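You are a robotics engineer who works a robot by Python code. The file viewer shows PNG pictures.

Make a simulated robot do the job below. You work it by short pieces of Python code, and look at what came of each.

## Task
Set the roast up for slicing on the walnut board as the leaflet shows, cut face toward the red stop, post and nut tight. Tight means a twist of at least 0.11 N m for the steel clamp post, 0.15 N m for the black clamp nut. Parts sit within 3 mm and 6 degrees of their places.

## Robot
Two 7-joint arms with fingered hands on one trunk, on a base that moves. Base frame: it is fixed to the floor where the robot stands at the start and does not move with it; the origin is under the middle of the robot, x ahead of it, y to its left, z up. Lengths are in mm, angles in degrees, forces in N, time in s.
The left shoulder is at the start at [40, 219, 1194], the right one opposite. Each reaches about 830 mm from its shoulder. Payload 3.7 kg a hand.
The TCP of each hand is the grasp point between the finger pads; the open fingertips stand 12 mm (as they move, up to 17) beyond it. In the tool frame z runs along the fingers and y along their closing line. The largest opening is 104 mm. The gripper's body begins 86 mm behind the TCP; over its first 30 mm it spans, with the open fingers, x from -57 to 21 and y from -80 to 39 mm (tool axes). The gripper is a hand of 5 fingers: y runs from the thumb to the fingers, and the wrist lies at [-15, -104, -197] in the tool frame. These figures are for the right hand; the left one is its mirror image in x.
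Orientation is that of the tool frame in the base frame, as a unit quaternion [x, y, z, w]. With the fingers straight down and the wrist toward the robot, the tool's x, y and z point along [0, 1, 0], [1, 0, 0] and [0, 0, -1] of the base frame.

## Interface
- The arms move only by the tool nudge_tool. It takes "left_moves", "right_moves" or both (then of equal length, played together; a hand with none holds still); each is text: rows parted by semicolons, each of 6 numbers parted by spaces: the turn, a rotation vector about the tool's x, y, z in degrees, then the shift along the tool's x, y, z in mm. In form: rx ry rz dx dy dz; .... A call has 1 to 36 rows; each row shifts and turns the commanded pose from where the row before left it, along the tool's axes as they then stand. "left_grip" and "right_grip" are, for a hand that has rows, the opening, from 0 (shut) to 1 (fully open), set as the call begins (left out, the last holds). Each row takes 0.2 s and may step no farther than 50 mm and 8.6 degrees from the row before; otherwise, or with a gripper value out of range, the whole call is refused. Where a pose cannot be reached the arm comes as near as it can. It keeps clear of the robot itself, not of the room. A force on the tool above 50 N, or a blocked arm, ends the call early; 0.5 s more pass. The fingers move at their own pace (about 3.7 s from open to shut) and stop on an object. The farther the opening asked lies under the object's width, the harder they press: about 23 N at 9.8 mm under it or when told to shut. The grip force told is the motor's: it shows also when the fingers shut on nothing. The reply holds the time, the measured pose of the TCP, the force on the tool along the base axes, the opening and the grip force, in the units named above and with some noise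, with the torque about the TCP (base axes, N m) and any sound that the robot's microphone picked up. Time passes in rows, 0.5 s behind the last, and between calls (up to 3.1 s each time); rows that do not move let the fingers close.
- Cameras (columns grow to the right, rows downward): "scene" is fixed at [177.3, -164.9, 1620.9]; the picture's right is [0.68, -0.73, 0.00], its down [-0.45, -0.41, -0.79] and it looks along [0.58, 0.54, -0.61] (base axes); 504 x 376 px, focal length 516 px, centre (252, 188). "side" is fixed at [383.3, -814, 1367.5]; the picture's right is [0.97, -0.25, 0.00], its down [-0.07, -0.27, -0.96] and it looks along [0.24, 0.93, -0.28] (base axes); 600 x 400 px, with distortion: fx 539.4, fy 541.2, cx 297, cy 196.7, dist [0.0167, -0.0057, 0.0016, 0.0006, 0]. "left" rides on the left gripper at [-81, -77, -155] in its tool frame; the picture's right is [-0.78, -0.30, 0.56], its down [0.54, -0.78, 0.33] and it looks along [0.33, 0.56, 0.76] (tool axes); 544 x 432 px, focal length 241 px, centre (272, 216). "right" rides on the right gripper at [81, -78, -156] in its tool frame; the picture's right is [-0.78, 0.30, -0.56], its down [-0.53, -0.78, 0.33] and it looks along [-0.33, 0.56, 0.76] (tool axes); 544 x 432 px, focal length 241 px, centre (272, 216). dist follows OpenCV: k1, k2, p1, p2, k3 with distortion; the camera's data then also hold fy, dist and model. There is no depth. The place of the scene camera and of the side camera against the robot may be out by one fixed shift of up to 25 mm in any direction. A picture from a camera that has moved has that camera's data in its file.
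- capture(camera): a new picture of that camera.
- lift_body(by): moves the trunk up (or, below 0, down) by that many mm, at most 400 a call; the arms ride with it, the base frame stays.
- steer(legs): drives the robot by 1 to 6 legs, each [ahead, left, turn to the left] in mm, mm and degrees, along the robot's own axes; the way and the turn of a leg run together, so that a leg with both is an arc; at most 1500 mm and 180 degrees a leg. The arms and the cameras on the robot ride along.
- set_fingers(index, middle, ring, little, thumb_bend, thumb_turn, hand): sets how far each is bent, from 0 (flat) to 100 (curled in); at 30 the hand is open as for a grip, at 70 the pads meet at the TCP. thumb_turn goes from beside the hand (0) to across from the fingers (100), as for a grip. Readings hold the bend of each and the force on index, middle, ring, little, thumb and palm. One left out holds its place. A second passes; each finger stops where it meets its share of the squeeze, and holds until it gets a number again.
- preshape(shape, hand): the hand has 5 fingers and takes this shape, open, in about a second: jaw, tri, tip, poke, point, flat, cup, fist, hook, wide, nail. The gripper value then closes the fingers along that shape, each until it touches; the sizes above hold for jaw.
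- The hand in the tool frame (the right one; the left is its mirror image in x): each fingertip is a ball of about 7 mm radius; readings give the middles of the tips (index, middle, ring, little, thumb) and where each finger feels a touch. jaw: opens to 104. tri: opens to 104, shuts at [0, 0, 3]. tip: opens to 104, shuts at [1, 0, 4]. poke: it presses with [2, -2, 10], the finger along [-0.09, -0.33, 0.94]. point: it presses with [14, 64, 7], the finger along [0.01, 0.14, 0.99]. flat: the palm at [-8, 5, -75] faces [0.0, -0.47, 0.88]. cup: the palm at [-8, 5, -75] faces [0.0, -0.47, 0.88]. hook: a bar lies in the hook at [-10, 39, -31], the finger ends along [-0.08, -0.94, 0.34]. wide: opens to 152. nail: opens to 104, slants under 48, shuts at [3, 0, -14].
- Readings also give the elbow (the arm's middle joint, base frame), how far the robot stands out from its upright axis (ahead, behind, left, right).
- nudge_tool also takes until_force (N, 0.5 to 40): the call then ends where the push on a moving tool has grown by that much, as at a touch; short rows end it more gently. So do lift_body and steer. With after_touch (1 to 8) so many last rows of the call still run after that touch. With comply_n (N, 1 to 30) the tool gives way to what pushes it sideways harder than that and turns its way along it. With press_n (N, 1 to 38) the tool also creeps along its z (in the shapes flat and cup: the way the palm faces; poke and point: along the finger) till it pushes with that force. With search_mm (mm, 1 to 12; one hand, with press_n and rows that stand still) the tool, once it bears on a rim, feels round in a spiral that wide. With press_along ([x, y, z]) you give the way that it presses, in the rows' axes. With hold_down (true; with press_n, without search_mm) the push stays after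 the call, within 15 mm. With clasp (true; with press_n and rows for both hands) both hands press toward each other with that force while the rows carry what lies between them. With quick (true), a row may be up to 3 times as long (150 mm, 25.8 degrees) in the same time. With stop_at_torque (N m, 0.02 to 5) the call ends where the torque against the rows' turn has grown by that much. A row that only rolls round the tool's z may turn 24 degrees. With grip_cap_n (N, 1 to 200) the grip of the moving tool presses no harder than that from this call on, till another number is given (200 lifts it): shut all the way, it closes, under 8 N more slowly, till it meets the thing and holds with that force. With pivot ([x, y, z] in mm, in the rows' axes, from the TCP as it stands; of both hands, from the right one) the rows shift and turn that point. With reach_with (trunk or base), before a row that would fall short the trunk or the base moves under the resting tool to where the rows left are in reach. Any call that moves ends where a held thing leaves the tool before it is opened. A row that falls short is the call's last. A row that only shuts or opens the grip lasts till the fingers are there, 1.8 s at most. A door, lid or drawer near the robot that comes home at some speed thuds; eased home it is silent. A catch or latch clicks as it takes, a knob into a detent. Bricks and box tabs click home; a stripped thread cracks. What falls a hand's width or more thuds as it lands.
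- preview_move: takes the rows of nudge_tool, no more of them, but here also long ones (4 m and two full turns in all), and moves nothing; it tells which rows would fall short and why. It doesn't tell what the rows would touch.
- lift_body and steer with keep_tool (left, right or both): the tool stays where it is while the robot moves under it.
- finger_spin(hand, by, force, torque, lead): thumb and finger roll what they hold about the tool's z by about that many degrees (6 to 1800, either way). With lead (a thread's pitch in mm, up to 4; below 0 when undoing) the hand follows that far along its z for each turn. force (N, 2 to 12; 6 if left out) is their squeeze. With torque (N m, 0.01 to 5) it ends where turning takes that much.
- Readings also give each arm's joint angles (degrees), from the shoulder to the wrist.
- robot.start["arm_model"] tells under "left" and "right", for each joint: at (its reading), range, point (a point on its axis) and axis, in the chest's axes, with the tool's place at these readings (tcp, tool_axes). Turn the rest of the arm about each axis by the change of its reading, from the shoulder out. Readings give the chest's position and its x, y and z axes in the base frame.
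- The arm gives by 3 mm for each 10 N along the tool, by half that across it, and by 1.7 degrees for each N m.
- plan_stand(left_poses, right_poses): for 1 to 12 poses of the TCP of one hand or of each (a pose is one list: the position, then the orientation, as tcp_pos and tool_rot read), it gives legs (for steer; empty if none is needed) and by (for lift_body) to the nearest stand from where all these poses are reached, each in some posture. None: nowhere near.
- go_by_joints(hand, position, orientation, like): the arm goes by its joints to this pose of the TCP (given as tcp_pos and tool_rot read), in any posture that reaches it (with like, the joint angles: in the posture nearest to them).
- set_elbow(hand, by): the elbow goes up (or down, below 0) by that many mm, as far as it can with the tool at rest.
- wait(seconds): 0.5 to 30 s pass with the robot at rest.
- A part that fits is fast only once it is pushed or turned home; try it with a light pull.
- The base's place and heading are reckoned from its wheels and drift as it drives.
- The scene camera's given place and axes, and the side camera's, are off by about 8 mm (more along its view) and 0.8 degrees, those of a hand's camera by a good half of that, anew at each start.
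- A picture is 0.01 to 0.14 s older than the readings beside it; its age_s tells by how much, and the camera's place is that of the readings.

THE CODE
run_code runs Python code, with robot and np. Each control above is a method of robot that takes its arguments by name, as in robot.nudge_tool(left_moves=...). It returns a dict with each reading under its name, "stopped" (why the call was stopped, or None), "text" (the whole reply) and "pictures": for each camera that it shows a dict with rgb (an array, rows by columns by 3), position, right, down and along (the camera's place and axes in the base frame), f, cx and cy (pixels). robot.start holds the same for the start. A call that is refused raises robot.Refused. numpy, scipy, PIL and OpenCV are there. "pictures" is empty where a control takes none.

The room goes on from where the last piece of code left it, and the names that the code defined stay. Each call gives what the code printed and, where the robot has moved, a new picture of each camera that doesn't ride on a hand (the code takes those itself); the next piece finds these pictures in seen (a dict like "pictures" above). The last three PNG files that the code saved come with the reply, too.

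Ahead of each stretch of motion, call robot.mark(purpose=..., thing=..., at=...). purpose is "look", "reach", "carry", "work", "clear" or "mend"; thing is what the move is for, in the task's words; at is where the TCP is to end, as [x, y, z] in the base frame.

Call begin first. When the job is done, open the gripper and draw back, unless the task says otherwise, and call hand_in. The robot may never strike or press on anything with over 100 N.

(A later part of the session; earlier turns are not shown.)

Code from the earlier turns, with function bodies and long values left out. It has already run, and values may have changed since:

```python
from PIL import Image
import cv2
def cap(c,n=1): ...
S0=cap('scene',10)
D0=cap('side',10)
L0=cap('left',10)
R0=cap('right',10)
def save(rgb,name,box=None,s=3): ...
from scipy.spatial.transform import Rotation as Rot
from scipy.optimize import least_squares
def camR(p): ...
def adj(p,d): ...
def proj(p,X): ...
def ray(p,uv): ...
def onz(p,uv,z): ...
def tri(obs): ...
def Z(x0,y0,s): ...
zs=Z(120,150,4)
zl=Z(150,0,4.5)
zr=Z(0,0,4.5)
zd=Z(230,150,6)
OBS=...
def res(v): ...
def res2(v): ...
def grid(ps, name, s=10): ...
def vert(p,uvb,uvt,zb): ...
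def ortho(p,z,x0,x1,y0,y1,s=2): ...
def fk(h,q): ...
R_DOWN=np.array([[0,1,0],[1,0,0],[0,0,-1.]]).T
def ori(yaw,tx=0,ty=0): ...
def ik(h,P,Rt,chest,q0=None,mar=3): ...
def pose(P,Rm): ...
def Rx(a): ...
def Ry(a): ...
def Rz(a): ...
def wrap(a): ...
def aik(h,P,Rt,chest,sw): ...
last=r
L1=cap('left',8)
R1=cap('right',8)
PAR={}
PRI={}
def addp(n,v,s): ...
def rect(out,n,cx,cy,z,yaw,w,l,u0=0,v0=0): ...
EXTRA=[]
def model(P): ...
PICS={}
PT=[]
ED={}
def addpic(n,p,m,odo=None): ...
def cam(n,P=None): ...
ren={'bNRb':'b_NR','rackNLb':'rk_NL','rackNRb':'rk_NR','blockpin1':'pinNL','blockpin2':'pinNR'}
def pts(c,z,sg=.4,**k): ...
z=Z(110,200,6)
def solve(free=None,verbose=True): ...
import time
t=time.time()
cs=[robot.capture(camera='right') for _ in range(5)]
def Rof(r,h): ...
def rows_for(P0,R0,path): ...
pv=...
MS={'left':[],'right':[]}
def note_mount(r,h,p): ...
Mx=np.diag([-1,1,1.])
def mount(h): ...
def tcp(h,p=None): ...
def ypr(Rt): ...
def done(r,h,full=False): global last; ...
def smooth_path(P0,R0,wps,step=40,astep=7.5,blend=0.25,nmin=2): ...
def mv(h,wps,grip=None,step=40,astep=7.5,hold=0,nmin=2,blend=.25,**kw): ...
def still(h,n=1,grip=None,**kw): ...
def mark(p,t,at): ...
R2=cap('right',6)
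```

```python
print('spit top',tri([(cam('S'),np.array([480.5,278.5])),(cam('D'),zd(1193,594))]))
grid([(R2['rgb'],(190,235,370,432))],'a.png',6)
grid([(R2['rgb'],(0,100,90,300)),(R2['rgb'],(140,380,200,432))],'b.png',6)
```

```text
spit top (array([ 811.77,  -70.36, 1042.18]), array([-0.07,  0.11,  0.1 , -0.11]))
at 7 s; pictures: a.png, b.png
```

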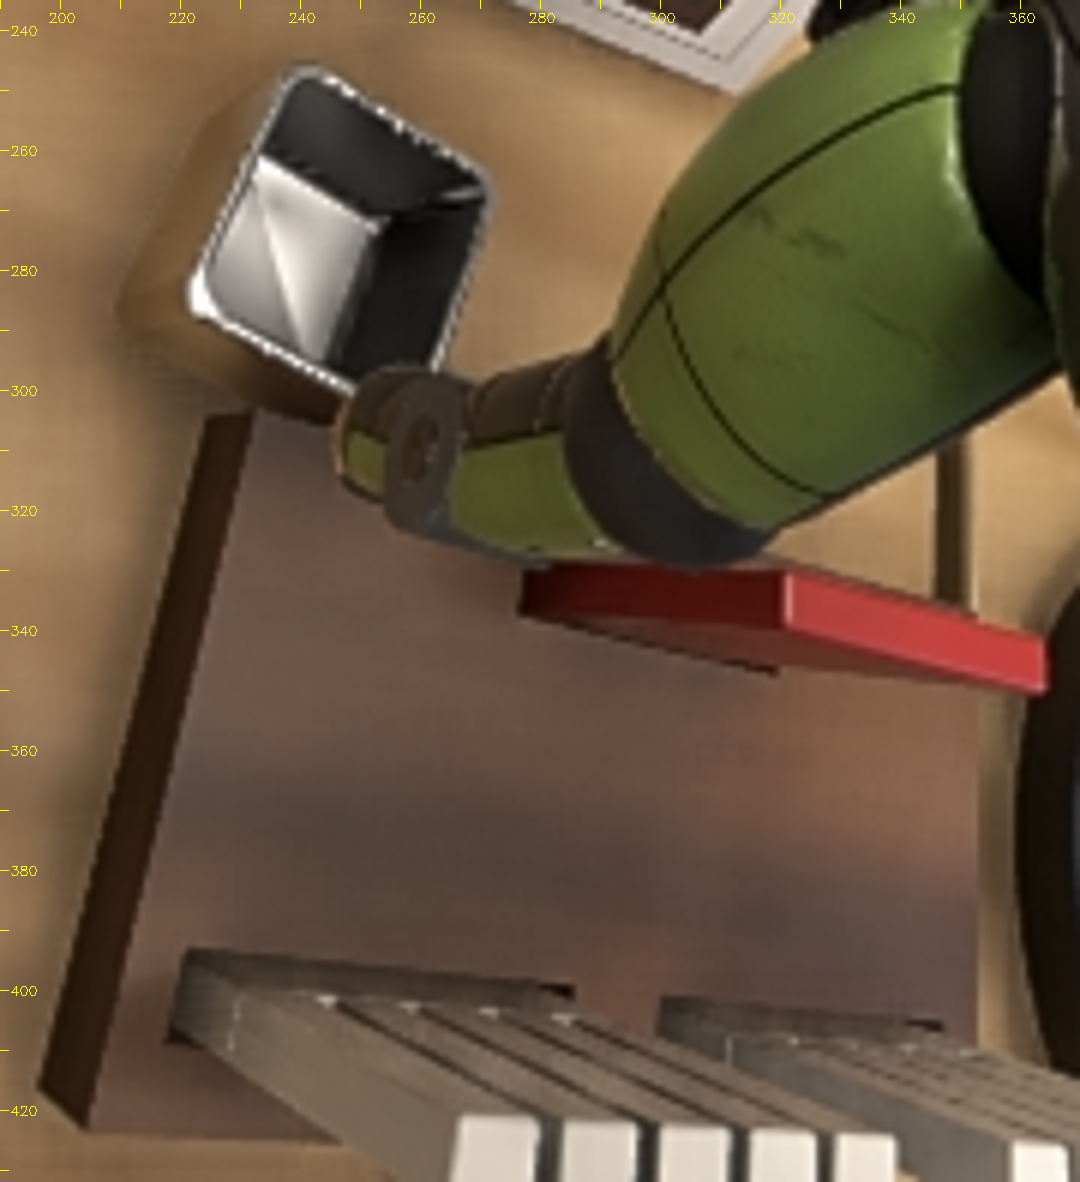

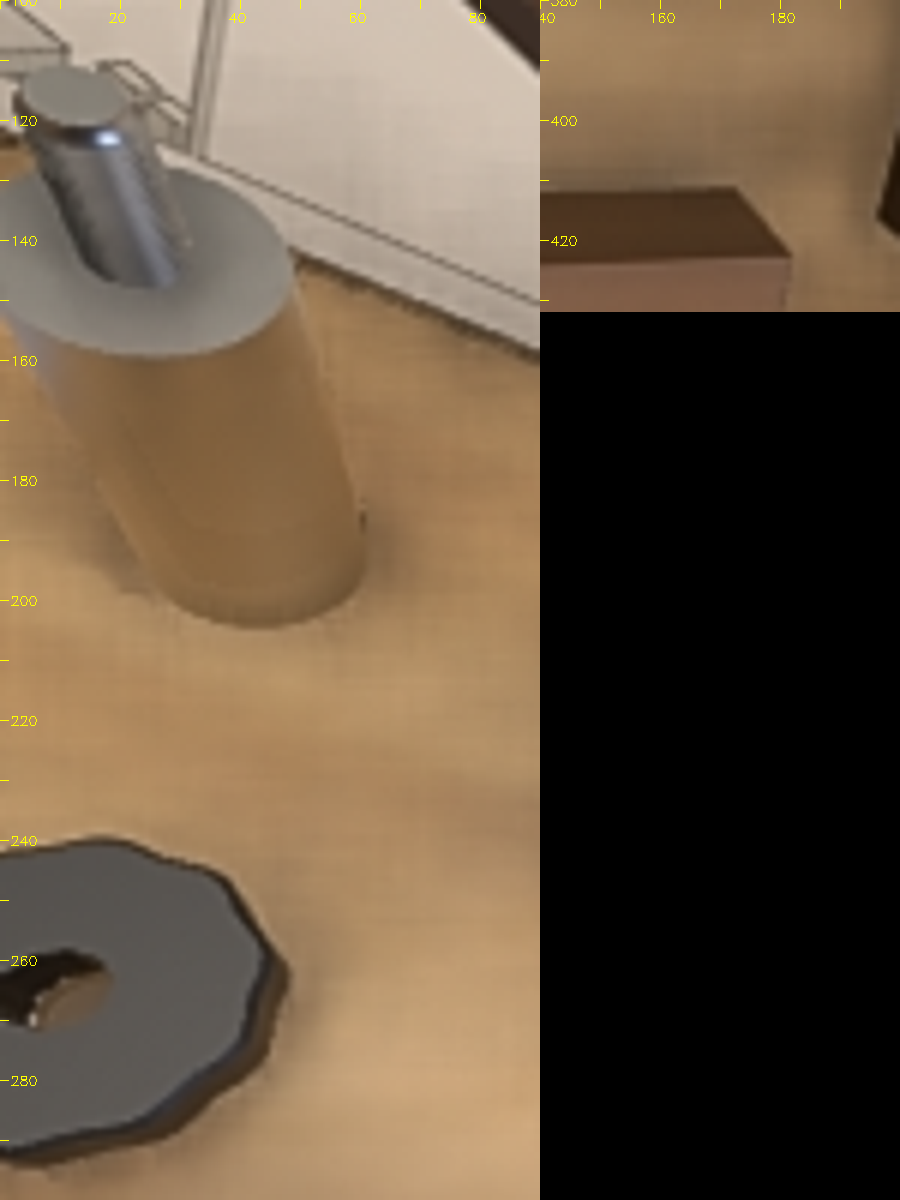

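```python
z=Z(190,235,6)
pts('R2',z,rk_NL=(35,1085),rkNL=(86,1133),rkFL=(254,409),rk_FL=(205,418),redFL=(788,570),redNL=(785,628),redFR=(1046,637),redNR=(1047,695),comb1FL=(456,1116),comb1FR=(894,1135),comb2FL=(1011,1142))
def edge(c,z,a,b,u1,u2,sg=.35): ED[(c,a,b)]=(np.array([z(*u1),z(*u2)]),sg)
edge('R2',z,'cupFL','cupFR',(330,67),(480,165));edge('R2',z,'cupFR','cupNR',(492,215),(443,365));edge('R2',z,'cupNL','cupNR',(200,318),(345,394));edge('R2',z,'cupNL','cupFL',(191,276),(282,82))
pts('R2',Z(0,100,6),.6,posttop=(73,95),post1=(131,261),nut=(52,990))
pts('R2',Z(140-90,380,6),bFR=(793,256),b_FR=(737,187))
solve(verbose=['mL','mR','zt','board','bdim','cup','rack','comb1','comb2','red','rdim','cdim','post','nut','eR2','eR1','odo0'])
RECTS=['b','p','c','n','f','t']
def overlay(q,box,s,rects=RECTS,segs=(),dots=(),name=None,gain=1):
    im=np.array(Image.fromarray(q['rgb']).crop(box).resize((int((box[2]-box[0])*s),int((box[3]-box[1])*s)),Image.BICUBIC))
    if gain!=1: im=(255*(im/255.)**(1/gain)).astype(np.uint8)
    o=model(PAR);sg=[(o[n+a],o[n+b],(0,255,255)) for n in rects for a,b in(('NL','FL'),('FL','FR'),('FR','NR'),('NR','NL'))]+[(a,b,(255,0,255)) for a,b in segs]
    px=lambda X:tuple(int(v) for v in np.clip(((proj(q,X)[0]-box[:2])*s-.5)*16,-1e6,1e6))
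    for a,b,col in sg:
        if min((np.array(a)-q['position'])@q['along'],(np.array(b)-q['position'])@q['along'])>5: cv2.line(im,px(a),px(b),col,1,cv2.LINE_AA,4)
    for d in dots: cv2.circle(im,px(d),40,(255,0,0),1,cv2.LINE_AA,4)
    if name: Image.fromarray(im).save(name)
    return im
P,Rt=tcp('right')
overlay(cam('R2'),(190,180,370,432),5,['cup','cup_','rk','red','comb1','comb2'],dots=[P+Rt@np.array(t) for t in last['right_fingertips']],name='a.png');
```

```text
mL [ 1.85 -1.3  -3.82  0.26 -0.33 -0.4 ] +- [2.13 2.05 2.27 0.15 0.13 0.14]
mR [-5.38 -1.42 -0.82  0.22  0.01  0.09] +- [1.94 1.8  2.17 0.1  0.11 0.12]
odo0 [-1.01 -3.71 -0.13] +- [1.3  1.21 0.11]
zt [855.41] +- [2.4]
board [701.57 379.33 883.24   0.18] +- [1.86 1.79 2.36 0.14]
bdim [158.87 299.49] +- [0.45 0.73]
cup [894.07 198.77  34.27 -13.65  44.99] +- [1.86 1.8  0.79 0.46 0.32]
rack [817.87 121.58  18.02  -3.25  89.67 169.87] +- [1.81 1.73 0.62 0.2  0.42 0.62]
comb1 [790.27 166.15 941.54  -3.17] +- [1.81 1.73 2.33 0.28]
comb2 [785.07  81.14 941.49  -3.59] +- [1.81 1.73 2.35 0.64]
cdim [13.56  9.82  7.21] +- [0.11 0.62 0.9 ]
red [847.44 119.22 935.01  -3.42] +- [1.8  1.77 2.35 0.35]
rdim [ 7.44 55.46] +- [0.31 0.45]
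post [923.58 376.43  69.65  93.27] +- [1.98 1.9  0.8  0.7 ]
nut [863.2  364.69  17.67] +- [1.94 1.87 0.73]
eR1 [-0.1  -0.06  0.05  0.01 -0.01  0.01] +- [0.37 0.37 0.38 0.05 0.05 0.05]
eR2 [-0.11  0.    0.03  0.   -0.01 -0.02] +- [0.37 0.38 0.39 0.06 0.06 0.06]
cost 103.77288741200526 542
 out R1 redNL [0.02 1.4 ]
at 7 s; pictures: a.png
```

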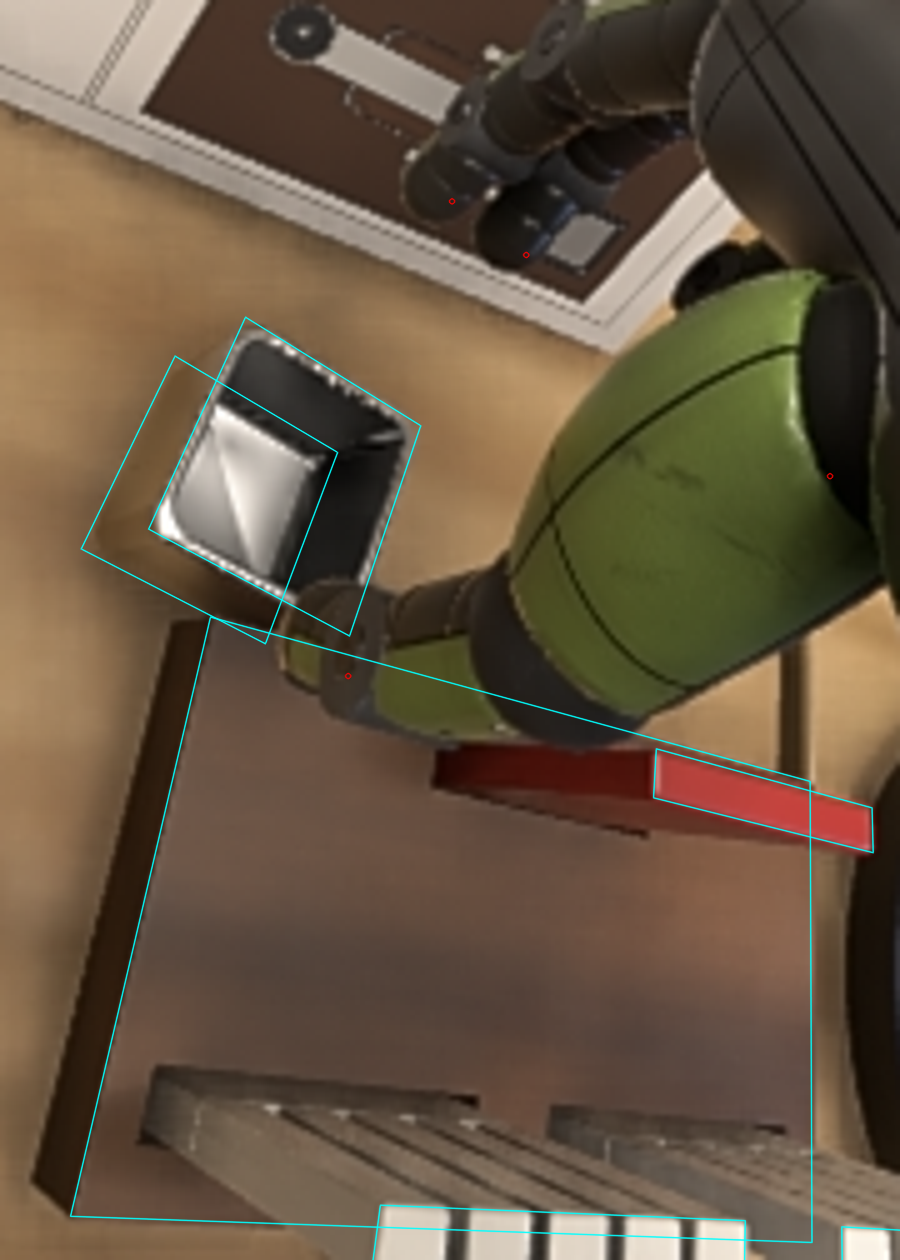

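```python
def ball(q,X,r=7,n=24):
    d=np.array(X)-q['position'];d/=np.linalg.norm(d);a=np.cross(d,[.3,.2,1]);a/=np.linalg.norm(a);b=np.cross(d,a)
    ps=[X+r*(a*np.cos(t)+b*np.sin(t)) for t in np.linspace(0,2*np.pi,n+1)];return list(zip(ps[:-1],ps[1:]))[::2]
def tipview(items,name):
    rowsim=[]
    for pn,h,tips in items:
        P,Rt=tcp(h,PICS[pn][0]);q=cam(pn);ims=[]
        for i in(0,4):
            X=[P+Rt@np.array(t) for t in tips];uv=proj(q,X[i])[0].round().astype(int)
            box=(uv[0]-25,uv[1]-20,uv[0]+25,uv[1]+20);print(pn,i,box,(proj(q,X[i])[0]-box[:2])*10)
            ims.append(overlay(q,box,10,[],segs=ball(q,X[0])+ball(q,X[1])+ball(q,X[4]),gain=1.7))
        rowsim.append(np.hstack(ims))
    Image.fromarray(np.vstack(rowsim)).save(name)
TI=[('R1','right',robot.start['right_fingertips']),('R2','right',last['right_fingertips']),('L1','left',robot.start['left_fingertips'])]
tipview(TI,'a.png');print(mount('right'))
```

```text
R1 0 (np.int64(264), np.int64(185), np.int64(314), np.int64(225)) [249.95 203.92]
R1 4 (np.int64(227), np.int64(323), np.int64(277), np.int64(363)) [252.31 204.43]
R2 0 (np.int64(255), np.int64(200), np.int64(305), np.int64(240)) [254.25 202.79]
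R2 4 (np.int64(235), np.int64(295), np.int64(285), np.int64(335)) [246.49 202.16]
L1 0 (np.int64(236), np.int64(186), np.int64(286), np.int64(226)) [249.5  198.96]
L1 4 (np.int64(273), np.int64(321), np.int64(323), np.int64(361)) [254.22 202.58]
(array([  81.53,  -77.04, -155.76]), array([[-0.78, -0.54, -0.33],
       [ 0.3 , -0.78,  0.56],
       [-0.56,  0.33,  0.76]]))
at 7 s; pictures: a.png
```

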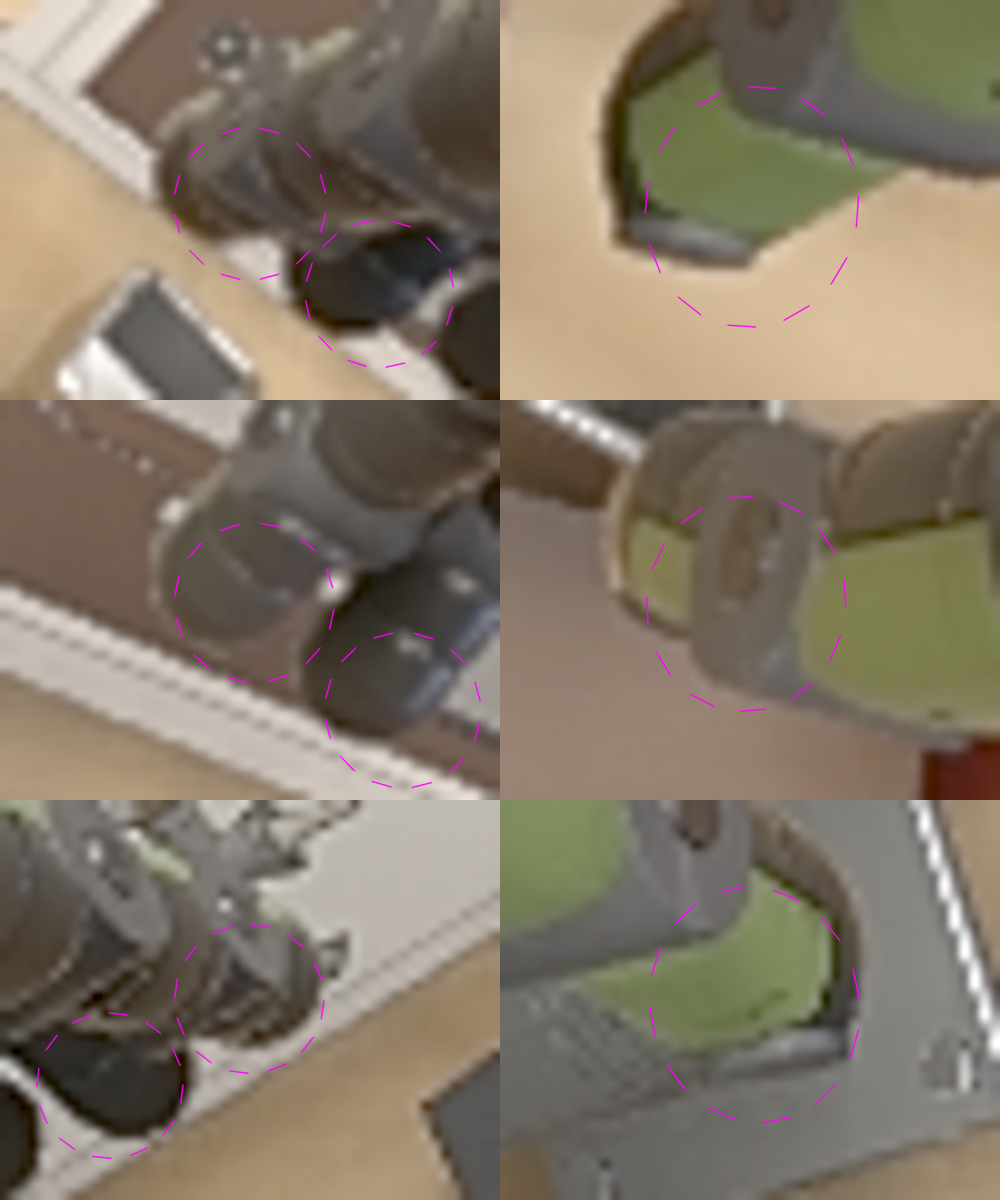

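```python
FIX={}
EXTRA.append(lambda P,o:o.update(FIX))
offs={'R1':{0:(-2.1,-4.1),1:(-1.8,-3.7),4:(-4.3,-5.6)},'R2':{0:(-2.2,-3.7),1:(-2.8,-5),4:(-3.8,-7)},'L1':{0:(0,-2.8),1:(.4,-2.1),4:(0,-5)}}
for pn,h,tips in TI:
    P,Rt=tcp(h,PICS[pn][0]);q=cam(pn);PICS[pn+'t']=PICS[pn]
    for i,d in offs[pn].items():
        X=P+Rt@np.array(tips[i]);FIX[f'tip{pn}{i}']=tuple(X);PT.append((pn+'t',f'tip{pn}{i}',proj(q,X)[0]+d,1.0 if i<4 else 1.5))
V=['mL','mR','zt','board','bdim','cup','rack','comb1','comb2','red','post','nut','odo0']
solve(verbose=V)
tipview(TI,'a.png')
```

```text
mL [ 2.15  0.53 -7.4   0.24 -0.24 -0.42] +- [0.73 0.83 1.04 0.14 0.12 0.1 ]
mR [-3.2   1.98 -2.93  0.24 -0.1   0.06] +- [0.54 0.51 0.98 0.09 0.1  0.1 ]
odo0 [-0.97 -4.16 -0.11] +- [1.13 1.05 0.11]
zt [856.8] +- [1.25]
board [697.86 377.62 884.69   0.22] +- [0.64 0.63 1.19 0.12]
bdim [158.83 299.73] +- [0.42 0.66]
cup [890.53 197.09  34.17 -13.59  44.99] +- [0.8  0.82 0.79 0.45 0.32]
rack [814.35 119.81  18.03  -3.19  89.69 169.98] +- [0.78 0.84 0.62 0.19 0.4  0.59]
comb1 [786.79 164.33 942.94  -3.09] +- [0.78 0.79 1.11 0.28]
comb2 [781.69  79.3  942.84  -3.53] +- [0.87 0.91 1.14 0.64]
red [844.   117.46 936.32  -3.35] +- [0.75 0.89 1.15 0.34]
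post [919.98 374.86  69.72  93.29] +- [0.86 0.66 0.78 0.68]
nut [859.44 363.07  17.79] +- [0.79 0.68 0.72]
cost 110.91160590535041 560
 out R1 redNL [0.11 1.42]
R1 0 (np.int64(262), np.int64(182), np.int64(312), np.int64(222)) [251.41 199.56]
R1 4 (np.int64(225), np.int64(317), np.int64(275), np.int64(357)) [248.95 196.53]
R2 0 (np.int64(253), np.int64(197), np.int64(303), np.int64(237)) [253.74 196.16]
R2 4 (np.int64(232), np.int64(290), np.int64(282), np.int64(330)) [251.89 195.16]
L1 0 (np.int64(235), np.int64(184), np.int64(285), np.int64(224)) [252.78 201.57]
L1 4 (np.int64(272), np.int64(316), np.int64(322), np.int64(356)) [247.74 198.73]
at 7 s; pictures: a.png
```

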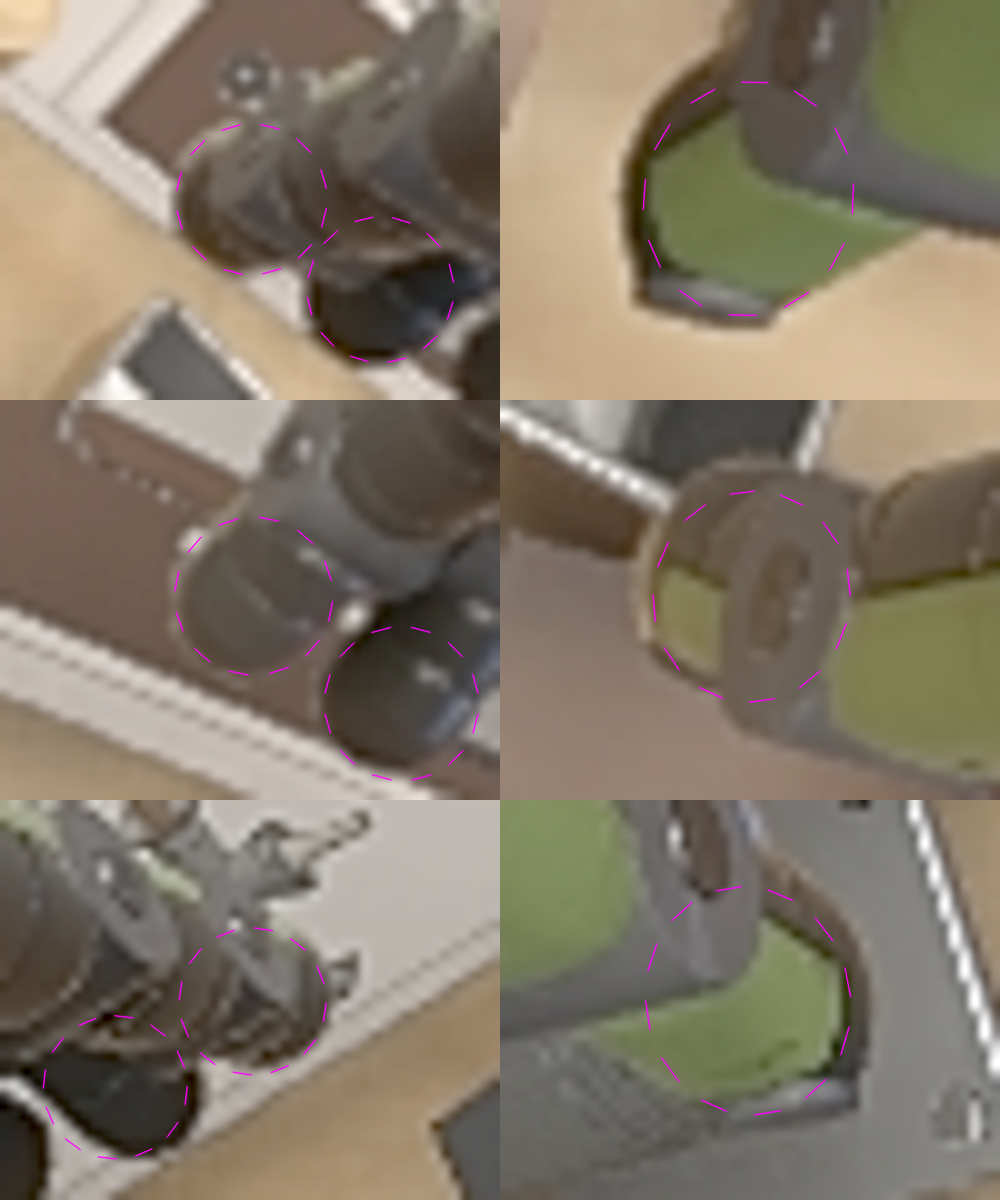

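```python
Rc=ori(-13.6)
mv('right',[([890.8,197.0,888],Rc)],step=16)
still('right',1,grip=30,grip_cap_n=10)
R3=cap('right',4);addpic('R3',R3,'mR')
overlay(cam('R3'),(170,170,370,370),5,['cup','cup_','rk','red'],name='a.png');
```

```text
t 8.4 stopped: None | tcp [893.14 196.42 890.3 ] yaw,tx,ty [-13.46   0.1    0.12]
   tcp_pos: [892.0, 196.5, 891.1] | contact_force: [0.4, -0.1, 5.4] | torque: [0.04, 0.19, 0.02] | grip_width: 63.4 | grasp_force: 0.1 | bend: [46.0, 45.0, 95.0, 96.0, 45.0, 100.0] | finger forces: [0.0, 0.1, 0.1, 0.1, 5.0, 0.0] | fingertips: [[8.8, 39.1, 3.8], [-9.0, 38.9, 4.1], [-25.3, -6.3, -55.0], [-35.2, -7.9, -62.1], [-0.1, -40.2, 3.0]] | touch: [-, -, -, -, [-3.0, -43.8, 11.1]] | joint angles: [93.4, 27.0, -114.9, 88.0, -126.6, 61.4, -88.6] | elbow: [630.1, -13.9, 1209.1] | right joints allow a turn about the tool's z of: [90.0, -40.0] | chest position: [303.0, 331.2, 1194.1]
t 9.7 stopped: None | tcp [892.25 197.01 890.56] yaw,tx,ty [-13.36   0.31   0.19]
   tcp_pos: [892.0, 197.0, 891.1] | contact_force: [0.3, 0.9, 6.7] | mean force: [-0.96, 0.57, 6.17] | torque: [0.04, 0.23, 0.04] | grip_width: 38.0 | grasp_force: 10.0 | bend: [57.0, 57.0, 98.0, 99.0, 55.0, 100.0] | finger forces: [4.4, 4.6, 0.0, 0.0, 13.2, 0.0] | fingertips: [[8.0, 22.9, 3.4], [-8.2, 23.1, 3.6], [-25.3, -7.4, -59.1], [-36.3, -8.1, -66.1], [0.5, -33.0, 2.2]] | touch: [[7.6, 17.6, 4.5], [-7.7, 17.7, 4.3], -, -, [-1.6, -30.9, 6.4]] | joint angles: [93.4, 27.0, -114.8, 87.9, -126.3, 61.3, -88.9] | elbow: [632.3, -17.8, 1202.8] | right joints allow a turn about the tool's z of: [90.0, -40.0] | chest position: [303.0, 331.2, 1194.1]
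at 10 s; pictures: scene, side, a.png
```

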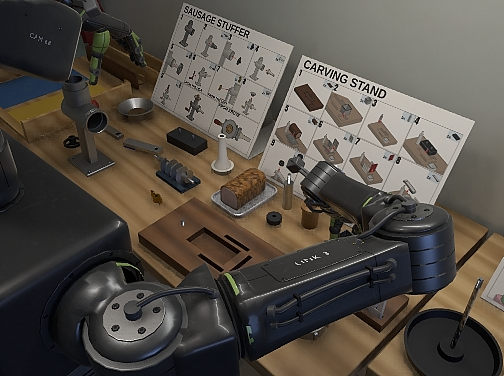

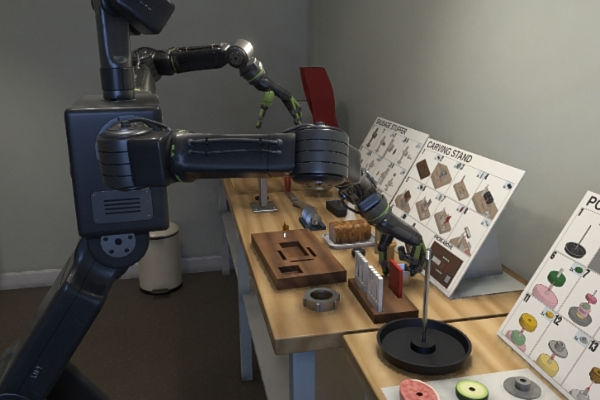

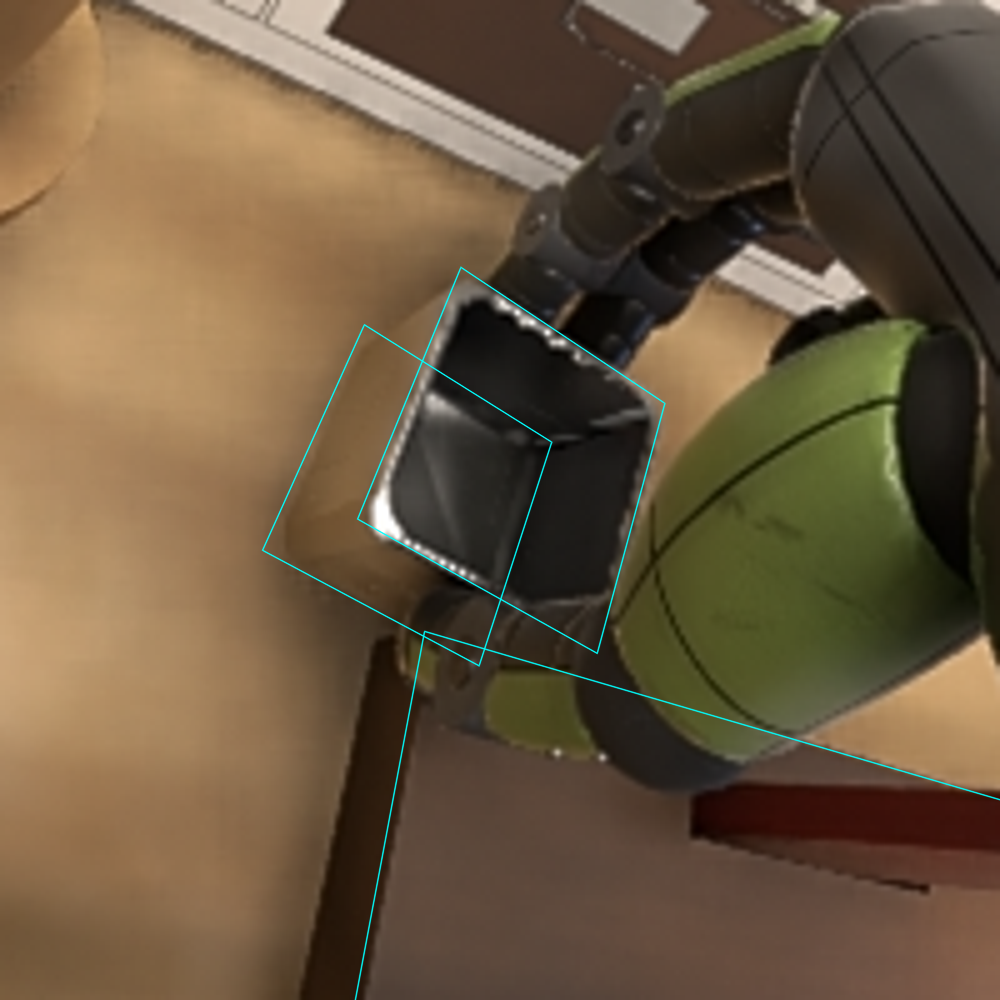

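```python
SC=[]
import inspect
def solve(free=None,verbose=True):
    keys=[k for k in PAR if free is None or k in free];sz=[len(PAR[k]) for k in keys];ix=np.cumsum([0]+sz)
    by={}
    for c,n,uv,sg in PT: by.setdefault(c,[]).append((n,uv,sg))
    by={c:([a[0] for a in l],np.array([a[1] for a in l]),np.array([a[2] for a in l])[:,None]) for c,l in by.items()}
    be={}
    for (c,a,b),(uvs,sg) in ED.items(): be.setdefault(c,[]).append((a,b,uvs,sg))
    be={c:([e[0] for e in l],[e[1] for e in l],np.array([e[2] for e in l]),np.array([e[3] for e in l])[:,None]) for c,l in be.items()}
    cache={}
    def f(v):
        P=dict(PAR)
        for i,k in enumerate(keys):P[k]=v[ix[i]:ix[i+1]]
        o=model(P);r=[]
        for c in PICS:
            if c not in by and c not in be: continue
            key=(c,)+tuple(P[k].tobytes() for k in (PICS[c][1],PICS[c][2],'e'+c) if k in P)
            if key not in cache: cache[key]=cam(c,P)
            q=cache[key]
            if c in by:
                ns,uv,sg=by[c];r.append(((proj(q,[o[n] for n in ns])-uv)/sg).ravel())
            if c in be:
                A,B,uv,sg=be[c];a=proj(q,[o[n] for n in A]);b=proj(q,[o[n] for n in B]);t=b-a;t/=np.linalg.norm(t,axis=1)[:,None]
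                nn=np.c_[-t[:,1],t[:,0]];r.append((((uv-a[:,None])*nn[:,None]).sum(2)/sg).ravel())
        r=np.concatenate(r);r=np.sign(r)*np.sqrt(2*4*(np.sqrt(1+r*r/4)-1))
        return np.concatenate([r,[g(P,o) for g in SC]]+[(P[k]-PRI[k][0])/PRI[k][1] for k in keys])
    s=least_squares(f,np.concatenate([PAR[k] for k in keys]),method='lm',x_scale='jac',ftol=1e-6)
    sd=np.sqrt(np.diag(np.linalg.inv(s.jac.T@s.jac)))
    for i,k in enumerate(keys):
        PAR[k]=s.x[ix[i]:ix[i+1]].copy()
        if verbose is True or (verbose and k in verbose):print(k,PAR[k],'+-',sd[ix[i]:ix[i+1]])
    o=model(PAR);print('cost',s.cost,len(s.fun),np.array([g(PAR,o) for g in SC]))
    for c,n,uv,sg in PT:
        e=proj(cam(c),o[n])[0]-uv
        if np.abs(e).max()>3.6*sg:print(' out',c,n,e)
PRI['mL'][1][:]=[3,3,6,.3,.3,.3];PRI['mR'][1][:]=[3,3,6,.3,.3,.3]
SC.append(lambda P,o:(o['rk'][2]-879.6)/0.8)
z=Z(170,170,5)
pts('R3',z,redFL=(0,0)); PT.pop()
solve(verbose=V)
def tcp(h,p=None):
    fresh=p is None
    p=p or robot.capture(camera=h)['pictures'][h];t,Rm=mount(h);Rt=camR(p)@Rm.T;P=p['position']-Rt@t
    if fresh:
        P=(P+np.array(last[h+'_tcp_pos']))/2;Rt=Rot.from_matrix([Rt,Rof(last,h)]).mean().as_matrix()
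    return P,Rt
o=model(PAR);print(o['c'])
tg=np.array([o['c'][0]+4.5,o['c'][1],o['c'][2]+45])
mark('carry','steel cup',tg-[0,0,28])
mv('right',[([892,199,985],Rc),([700,258,1005],ori(-2)),(tg,ori(0.2))])
R4=cap('right',6);addpic('R4',R4,'mR')
overlay(cam('R4'),(0,0,544,432),2.4,name='a.png');
overlay(cam('R4'),(180,190,320,330),8,[],name='b.png');
```

```text
mL [ 2.14  0.35 -9.18  0.22 -0.28 -0.45] +- [0.74 0.84 0.99 0.14 0.12 0.1 ]
mR [-3.14  1.76 -5.01  0.24 -0.07  0.03] +- [0.55 0.51 0.83 0.09 0.1  0.1 ]
odo0 [ 0.35 -3.26 -0.1 ] +- [1.05 1.   0.11]
zt [859.89] +- [0.83]
board [697.11 378.06 887.6    0.27] +- [0.63 0.62 0.81 0.12]
bdim [158.45 298.8 ] +- [0.4  0.58]
cup [889.3  198.26  34.08 -13.56  44.82] +- [0.73 0.74 0.78 0.45 0.31]
rack [813.37 121.17  18.59  -3.22  89.22 169.68] +- [0.74 0.73 0.59 0.19 0.37 0.58]
comb1 [785.98 165.55 945.65  -3.07] +- [0.76 0.69 0.77 0.28]
comb2 [780.95  80.77 945.58  -3.46] +- [0.85 0.79 0.79 0.64]
red [843.01 118.88 939.11  -3.32] +- [0.71 0.78 0.8  0.34]
post [918.58 375.36  69.26  92.8 ] +- [0.77 0.66 0.77 0.66]
nut [858.3  363.58  17.53] +- [0.74 0.67 0.72]
cost 113.68571889172918 567 [-1.4]
(np.float64(657.5213209665793), np.float64(266.0133281017028), np.float64(887.59758170501))
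t 12.4 stopped: None | tcp [661.17 264.62 929.09] yaw,tx,ty [-0.32 -0.08 -0.49]
   tcp_pos: [662.1, 264.8, 928.5] | contact_force: [0.1, 0.5, -0.1] | torque: [-0.04, -0.01, 0.0] | grip_width: 37.8 | grasp_force: 10.0 | bend: [57.0, 57.0, 100.0, 100.0, 55.0, 100.0] | finger forces: [4.8, 4.7, 0.0, 0.0, 9.5, 0.0] | fingertips: [[8.0, 22.9, 3.4], [-8.2, 23.1, 3.6], [-25.4, -5.0, -64.7], [-36.6, -5.7, -69.6], [0.5, -31.4, 3.2]] | touch: [[8.0, 17.8, 3.9], [-8.7, 17.5, 3.9], -, -, [-0.5, -26.5, 3.4]] | joint angles: [100.4, 25.5, -116.0, 136.6, -133.5, 85.0, -61.1] | elbow: [634.4, -7.9, 1238.0] | right joints allow a turn about the tool's z of: [280.0, -70.0] | chest position: [303.6, 330.8, 1192.9]
at 12 s; pictures: scene, side, a.png, b.png
```

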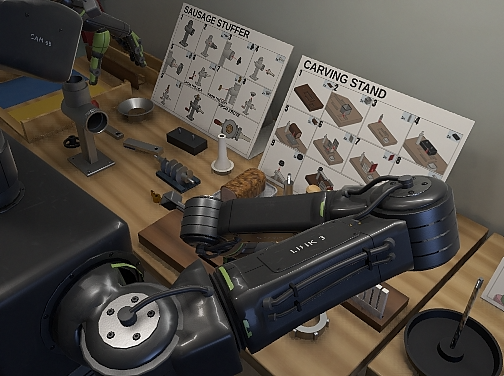

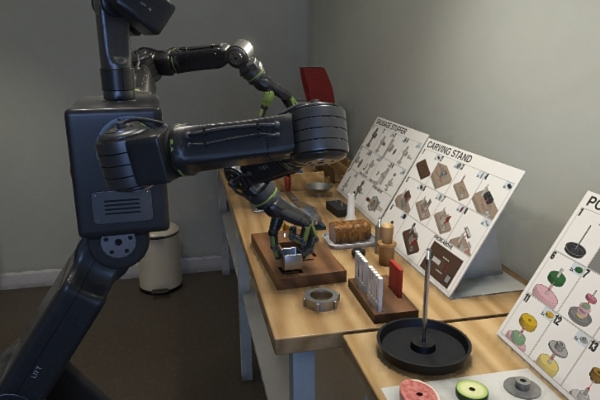

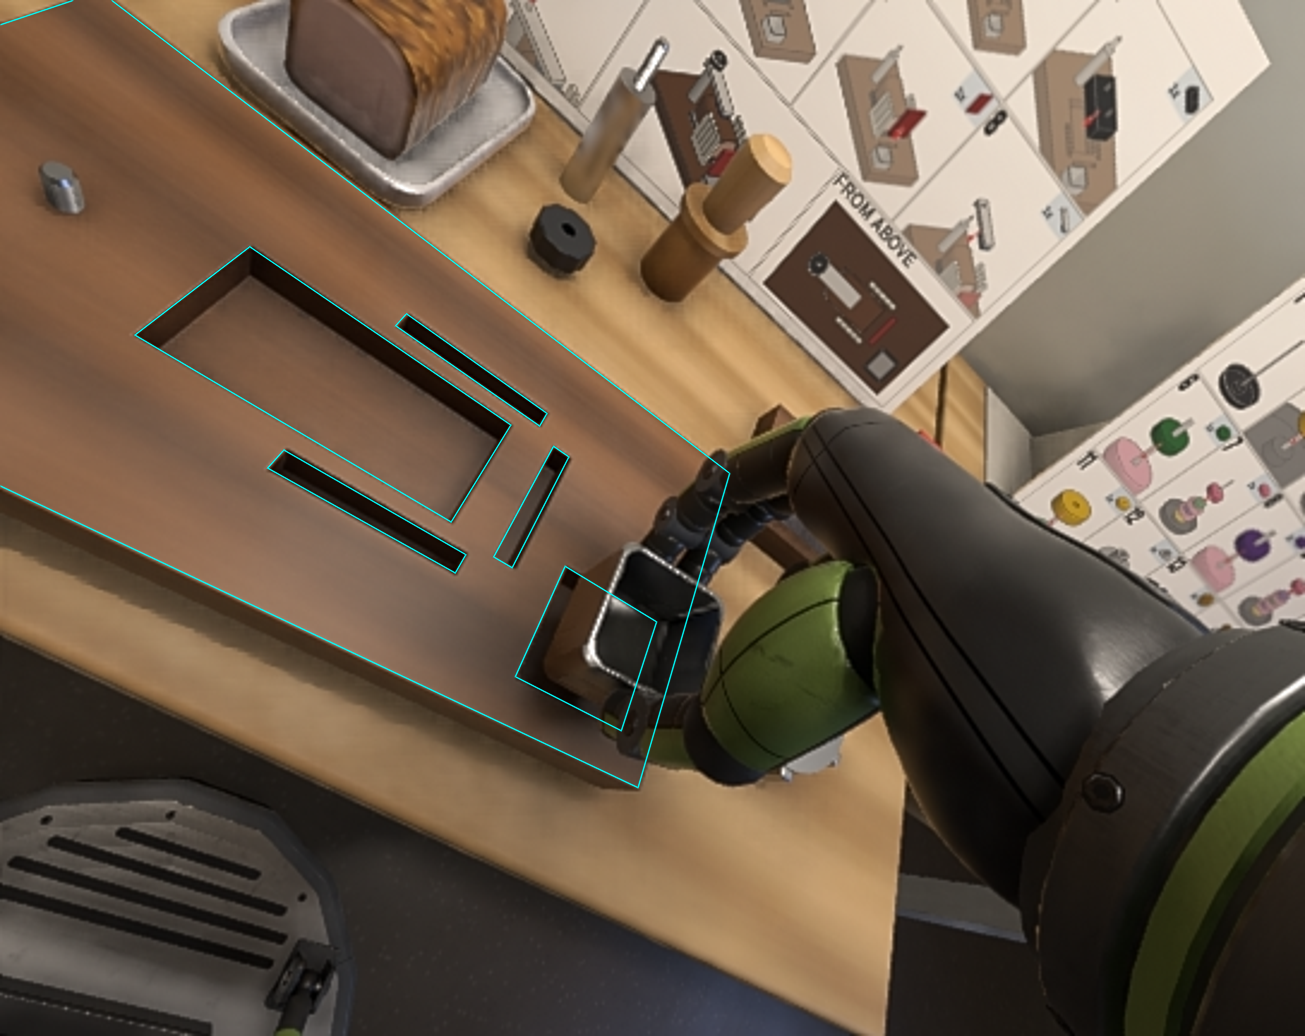

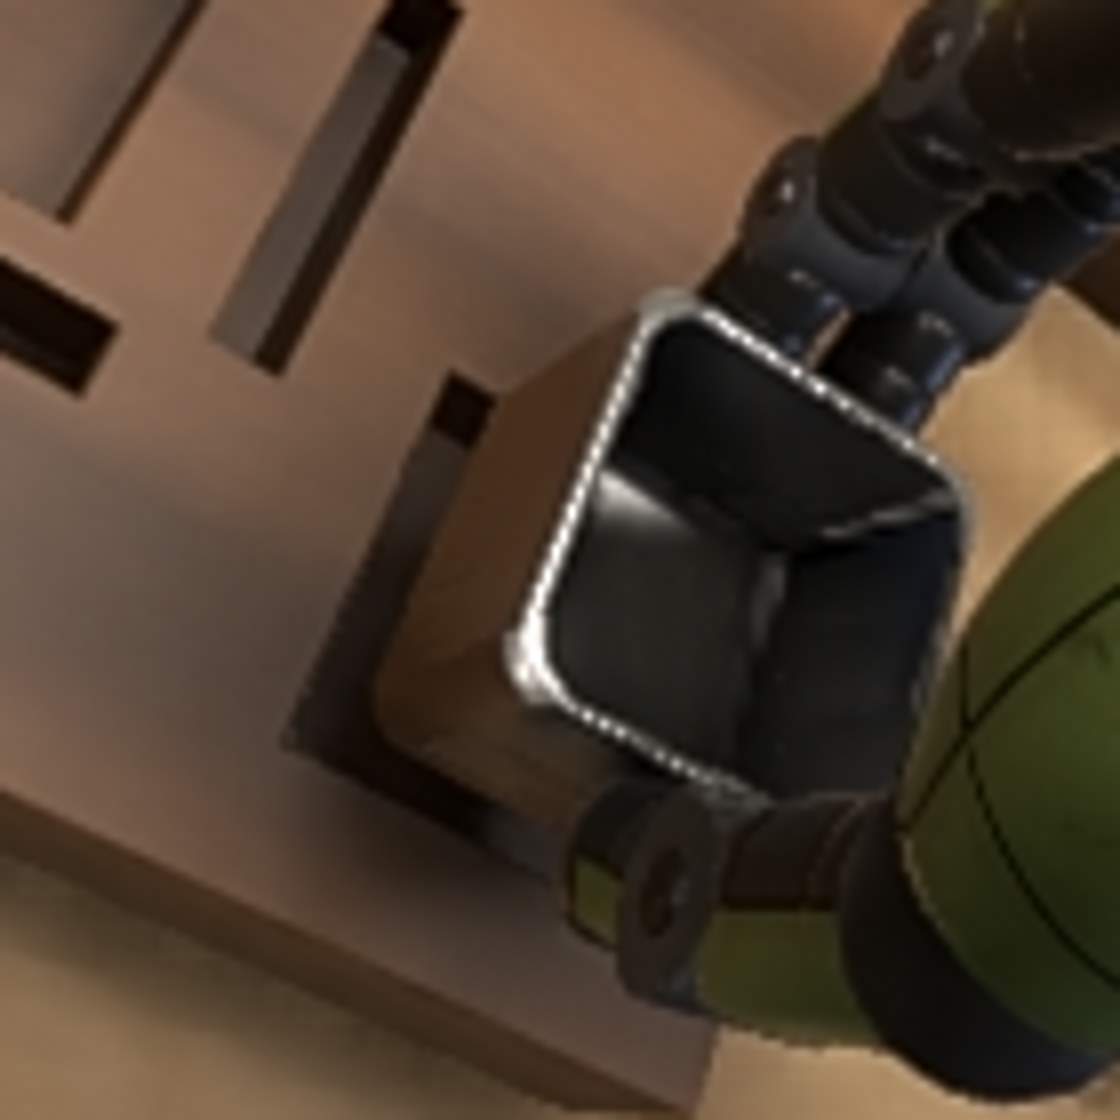

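```python
from scipy.ndimage import map_coordinates,gaussian_filter1d
def find_edge(q,A,B,rng=1.6,t0=.12,t1=.88,thr=5,mask=None):
    a,b=proj(q,[A,B]);Ln=np.linalg.norm(b-a)
    if Ln<5 or Ln>3000:return None
    t=(b-a)/Ln;n=np.array([-t[1],t[0]]);ss=np.arange(max(Ln*t0,1.5),min(Ln*t1,Ln-1.5),1.0);ds=np.arange(-rng-1,rng+1.01,.1)
    base=a+ss[:,None]*t;H,W=q['rgb'].shape[:2]
    ok=(base[:,0]>4)&(base[:,0]<W-4)&(base[:,1]>4)&(base[:,1]<H-4)
    if mask is not None: ok&=np.array([not any(cv2.pointPolygonTest(np.float32(m),tuple(map(float,p)),False)>=0 for m in mask) for p in base],bool)
    ss=ss[ok];base=base[ok]
    if len(ss)<3:return None
    G=base[:,None]+ds[None,:,None]*n-.5
    pr=np.stack([map_coordinates(q['rgb'][...,k].astype(float),[G[...,1],G[...,0]],order=1) for k in range(3)],-1)
    g=np.linalg.norm(gaussian_filter1d(gaussian_filter1d(pr,1,axis=0),5,axis=1,order=1),axis=2)*10
    g=g[:,10:-10];i=g.argmax(1);d=ds[10:-10][i];ok=(g.max(1)>thr)&(i>0)&(i<g.shape[1]-1)
    if ok.sum()<max(3,.5*len(ss)):return None
    s_,d_=ss[ok],d[ok];k=np.abs(d_-np.median(d_))<1.0
    for _ in range(3):
        if k.sum()<3:return None
        c=np.polyfit(s_[k],d_[k],1) if k.sum()>8 else np.array([0,d_[k].mean()]);k=np.abs(d_-np.polyval(c,s_))<.45
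    if k.sum()<max(3,.5*len(ss)):return None
    e=np.percentile(s_[k],[15,85]);return np.array([a+s*t+np.polyval(c,s)*n for s in e]),(.25 if k.sum()>12 else .45)*(1 if np.median(g.max(1))>20 else 1.6)
def auto(pn,rects,mask=None,rng=1.6,skip=()):
    q=cam(pn);o=model(PAR);got=[]
    for n in rects:
        for a,b in(('NL','FL'),('FL','FR'),('FR','NR'),('NR','NL')):
            if n+a+b in skip:continue
            if min((np.array(o[n+k])-q['position'])@q['along'] for k in(a,b))<15:continue
            e=find_edge(q,o[n+a],o[n+b],rng,mask=mask)
            if e:ED[(pn,n+a,n+b)]=e;got.append(n+a+b)
    print(pn,got)
auto('R4',RECTS,[[(222,280),(240,238),(300,180),(544,150),(544,432),(300,432),(255,315),(240,294)]])
auto('R1',RECTS);auto('S',RECTS,rng=1.1);auto('R',RECTS,rng=1.1)
pts('R4',Z(0,0,2.4),.5,stud=(54,171),nut=(569,229),p_FL=(251,275));pts('R4',Z(180,190,8),c_FL=(430,425));PT.pop()
V=['mL','mR','zt','board','bdim','pock','cpock','slot','tslot','stud']
solve(verbose=V+['eR4'])
def fit_body(q,edges,points,c0,R0_,sig=(3,3,3,2,2,2),extra=None):
    # edges: (A,B,uv1,uv2[,cam]) in body coords
    def f(v):
        Rb=Rot.from_rotvec(v[3:],degrees=True).as_matrix()@R0_;c=c0+v[:3];r=[]
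        for e in edges:
            qq=e[4] if len(e)>4 else q
            a,b=proj(qq,[c+Rb@np.array(e[0],float),c+Rb@np.array(e[1],float)]);t=(b-a)/np.linalg.norm(b-a);n=np.array([-t[1],t[0]])
            r+=[(e[2]-a)@n/.35,(e[3]-a)@n/.35]
        for e in points:
            qq=e[2] if len(e)>2 else q
            r+=list((proj(qq,c+Rb@np.array(e[0],float))[0]-e[1])/.4)
        if extra:r+=list(extra(c,Rb))
        return np.r_[r,v/np.array(sig)]
    s=least_squares(f,np.zeros(6));v=s.x;Rb=Rot.from_rotvec(v[3:],degrees=True).as_matrix()@R0_
    print('fit',c0+v[:3],'rot',Rot.from_matrix(Rb).as_rotvec(degrees=True),'sd',np.sqrt(np.diag(np.linalg.inv(s.jac.T@s.jac))),'res',s.fun);return c0+v[:3],Rb
z=Z(180,190,8);w=22.4;h=34.1
P,Rt=tcp('right')
E=[((w,w,h),(w,-w,h),z(710,306),z(935,452)),((w,-w,h),(-w,-w,h),z(969,545),z(945,640)),((-w,w,h),(w,w,h),z(520,625),z(635,330)),((-w,w,h),(-w,-w,h),z(570,720),z(690,782)),((-w,w,0),(w,w,0),z(385,645),z(480,432)),((-w,w,0),(-w,-w,0),z(415,765),z(540,832))]
c,Rb=fit_body(cam('R4'),E,[],P+[-4.5,0,-30],np.eye(3),(3,3,1,2,2,2));print(P,model(PAR)['c'])
```

```text
R4 ['bNLFL', 'bFLFR', 'bNRNL', 'pNLFL', 'pFLFR', 'pFRNR', 'pNRNL', 'cNLFL', 'cNRNL', 'nNLFL', 'nFLFR', 'nFRNR', 'nNRNL', 'fNLFL', 'fFLFR', 'fFRNR', 'fNRNL', 'tNLFL', 'tFLFR', 'tNRNL']
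R1 ['bNLFL', 'bFLFR', 'bFRNR', 'bNRNL', 'pNLFL', 'pFLFR', 'pFRNR', 'pNRNL', 'cNLFL', 'cFLFR', 'cFRNR', 'cNRNL', 'nNLFL', 'nFLFR', 'nFRNR', 'nNRNL', 'fFLFR', 'fNRNL', 'tNLFL', 'tFRNR']
S ['bNLFL', 'bFLFR', 'bFRNR', 'bNRNL', 'pNLFL', 'pFLFR', 'pFRNR', 'pNRNL', 'cNLFL', 'cFLFR', 'cFRNR', 'cNRNL', 'nFLFR', 'nNRNL', 'fFLFR', 'fNRNL', 'tNLFL', 'tFRNR']
R ['bFLFR', 'bFRNR', 'bNRNL', 'pNLFL', 'pFLFR', 'pFRNR', 'pNRNL', 'cNLFL', 'cFLFR', 'cFRNR', 'cNRNL', 'nFLFR', 'nNRNL', 'fFLFR', 'fNRNL', 'tNLFL', 'tFRNR', 'tNRNL']
mL [ 1.96  0.3  -9.42  0.19 -0.22 -0.49] +- [0.73 0.82 0.96 0.14 0.11 0.09]
mR [-3.09  1.79 -4.59  0.25 -0.07 -0.04] +- [0.49 0.48 0.79 0.08 0.09 0.08]
zt [859.91] +- [0.78]
board [696.86 377.73 887.89   0.29] +- [0.59 0.55 0.73 0.1 ]
bdim [159.22 299.23] +- [0.27 0.45]
pock [  9.79  51.39 105.46  15.49] +- [0.14 0.21 0.22 0.69]
cpock [ -40.25 -111.95   47.23   14.  ] +- [0.14 0.23 0.17 5.  ]
slot [ 37.12 -20.21   8.75  65.37  14.  ] +- [0.09 0.17 0.14 0.23 5.  ]
tslot [-65.78  57.     8.77] +- [0.19 0.37 0.22]
stud [100.66  11.56] +- [0.32 0.47]
eR4 [-0.24 -0.18  0.07 -0.   -0.02 -0.02] +- [0.31 0.31 0.3  0.05 0.05 0.05]
cost 158.66851675147626 731 [-1.41]
fit [657.43 263.82 898.09] rot [-1.33  0.05  0.25] sd [0.32 0.34 0.52 0.43 0.41 0.42] res [-0.6  -0.13  0.87  0.86  0.2   0.02  0.58 -0.23  0.2   1.17 -0.38  0.58  0.25 -0.27 -1.   -0.66  0.02  0.12]
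[661.17 264.62 929.09] (np.float64(657.1781949603788), np.float64(265.5711894288713), np.float64(887.8850157357522))
at 12 s; pictures: none, as the robot has not moved
```

```python
def objwp(h,pn,c,tgt,dR=np.eye(3)):
    Pp,_=tcp(h,PICS[pn][0]);P,Rt=tcp(h)
    return (P+(np.array(tgt)+dR@(Pp-c)-Pp),dR@Rt)
def rv(*a):return Rot.from_rotvec(a,degrees=True).as_matrix()
o=model(PAR);dR=rv(1.1,0,0)
mv('right',[objwp('right','R4',c,[o['c'][0],o['c'][1],892],dR),objwp('right','R4',c,[o['c'][0],o['c'][1],870],dR)],step=4,until_force=4,blend=.15)
R5=cap('right',4);addpic('R5',R5,'mR')
overlay(cam('R5'),(180,190,320,330),7,name='b.png');
```

```text
t 14.1 stopped: stopped in row 6 (right hand): the force on the tool changed by as much as was asked; the commanded pose now lies on the row's line, as far along as the tool got | tcp [661.98 266.2  917.32] yaw,tx,ty [ 0.17 -0.06  0.77]
   tcp_pos: [662.4, 265.8, 917.8] | contact_force: [-0.2, 1.1, -0.8] | torque: [0.01, -0.01, -0.01] | grip_width: 37.8 | grasp_force: 9.1 | bend: [57.0, 57.0, 100.0, 100.0, 55.0, 100.0] | finger forces: [4.7, 4.8, 0.0, 0.0, 9.6, 0.0] | fingertips: [[8.0, 22.9, 3.4], [-9.6, 25.2, 4.0], [-25.4, -5.0, -64.7], [-36.6, -5.7, -69.6], [-0.7, -31.8, 3.3]] | touch: [[8.3, 17.7, 3.3], [-9.0, 19.1, 3.8], -, -, [-1.2, -26.4, 1.9]] | joint angles: [98.5, 26.0, -117.2, 136.2, -137.0, 83.8, -60.5] | elbow: [631.9, -13.5, 1230.8] | right joints allow a turn about the tool's z of: [280.0, -70.0] | chest position: [303.7, 330.9, 1192.9] | stopped in row 6 (right hand): the force on the tool changed by as much as was asked; the commanded pose now lies on the row's line, as far along as the tool got
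at 14 s; pictures: scene, side, b.png
```

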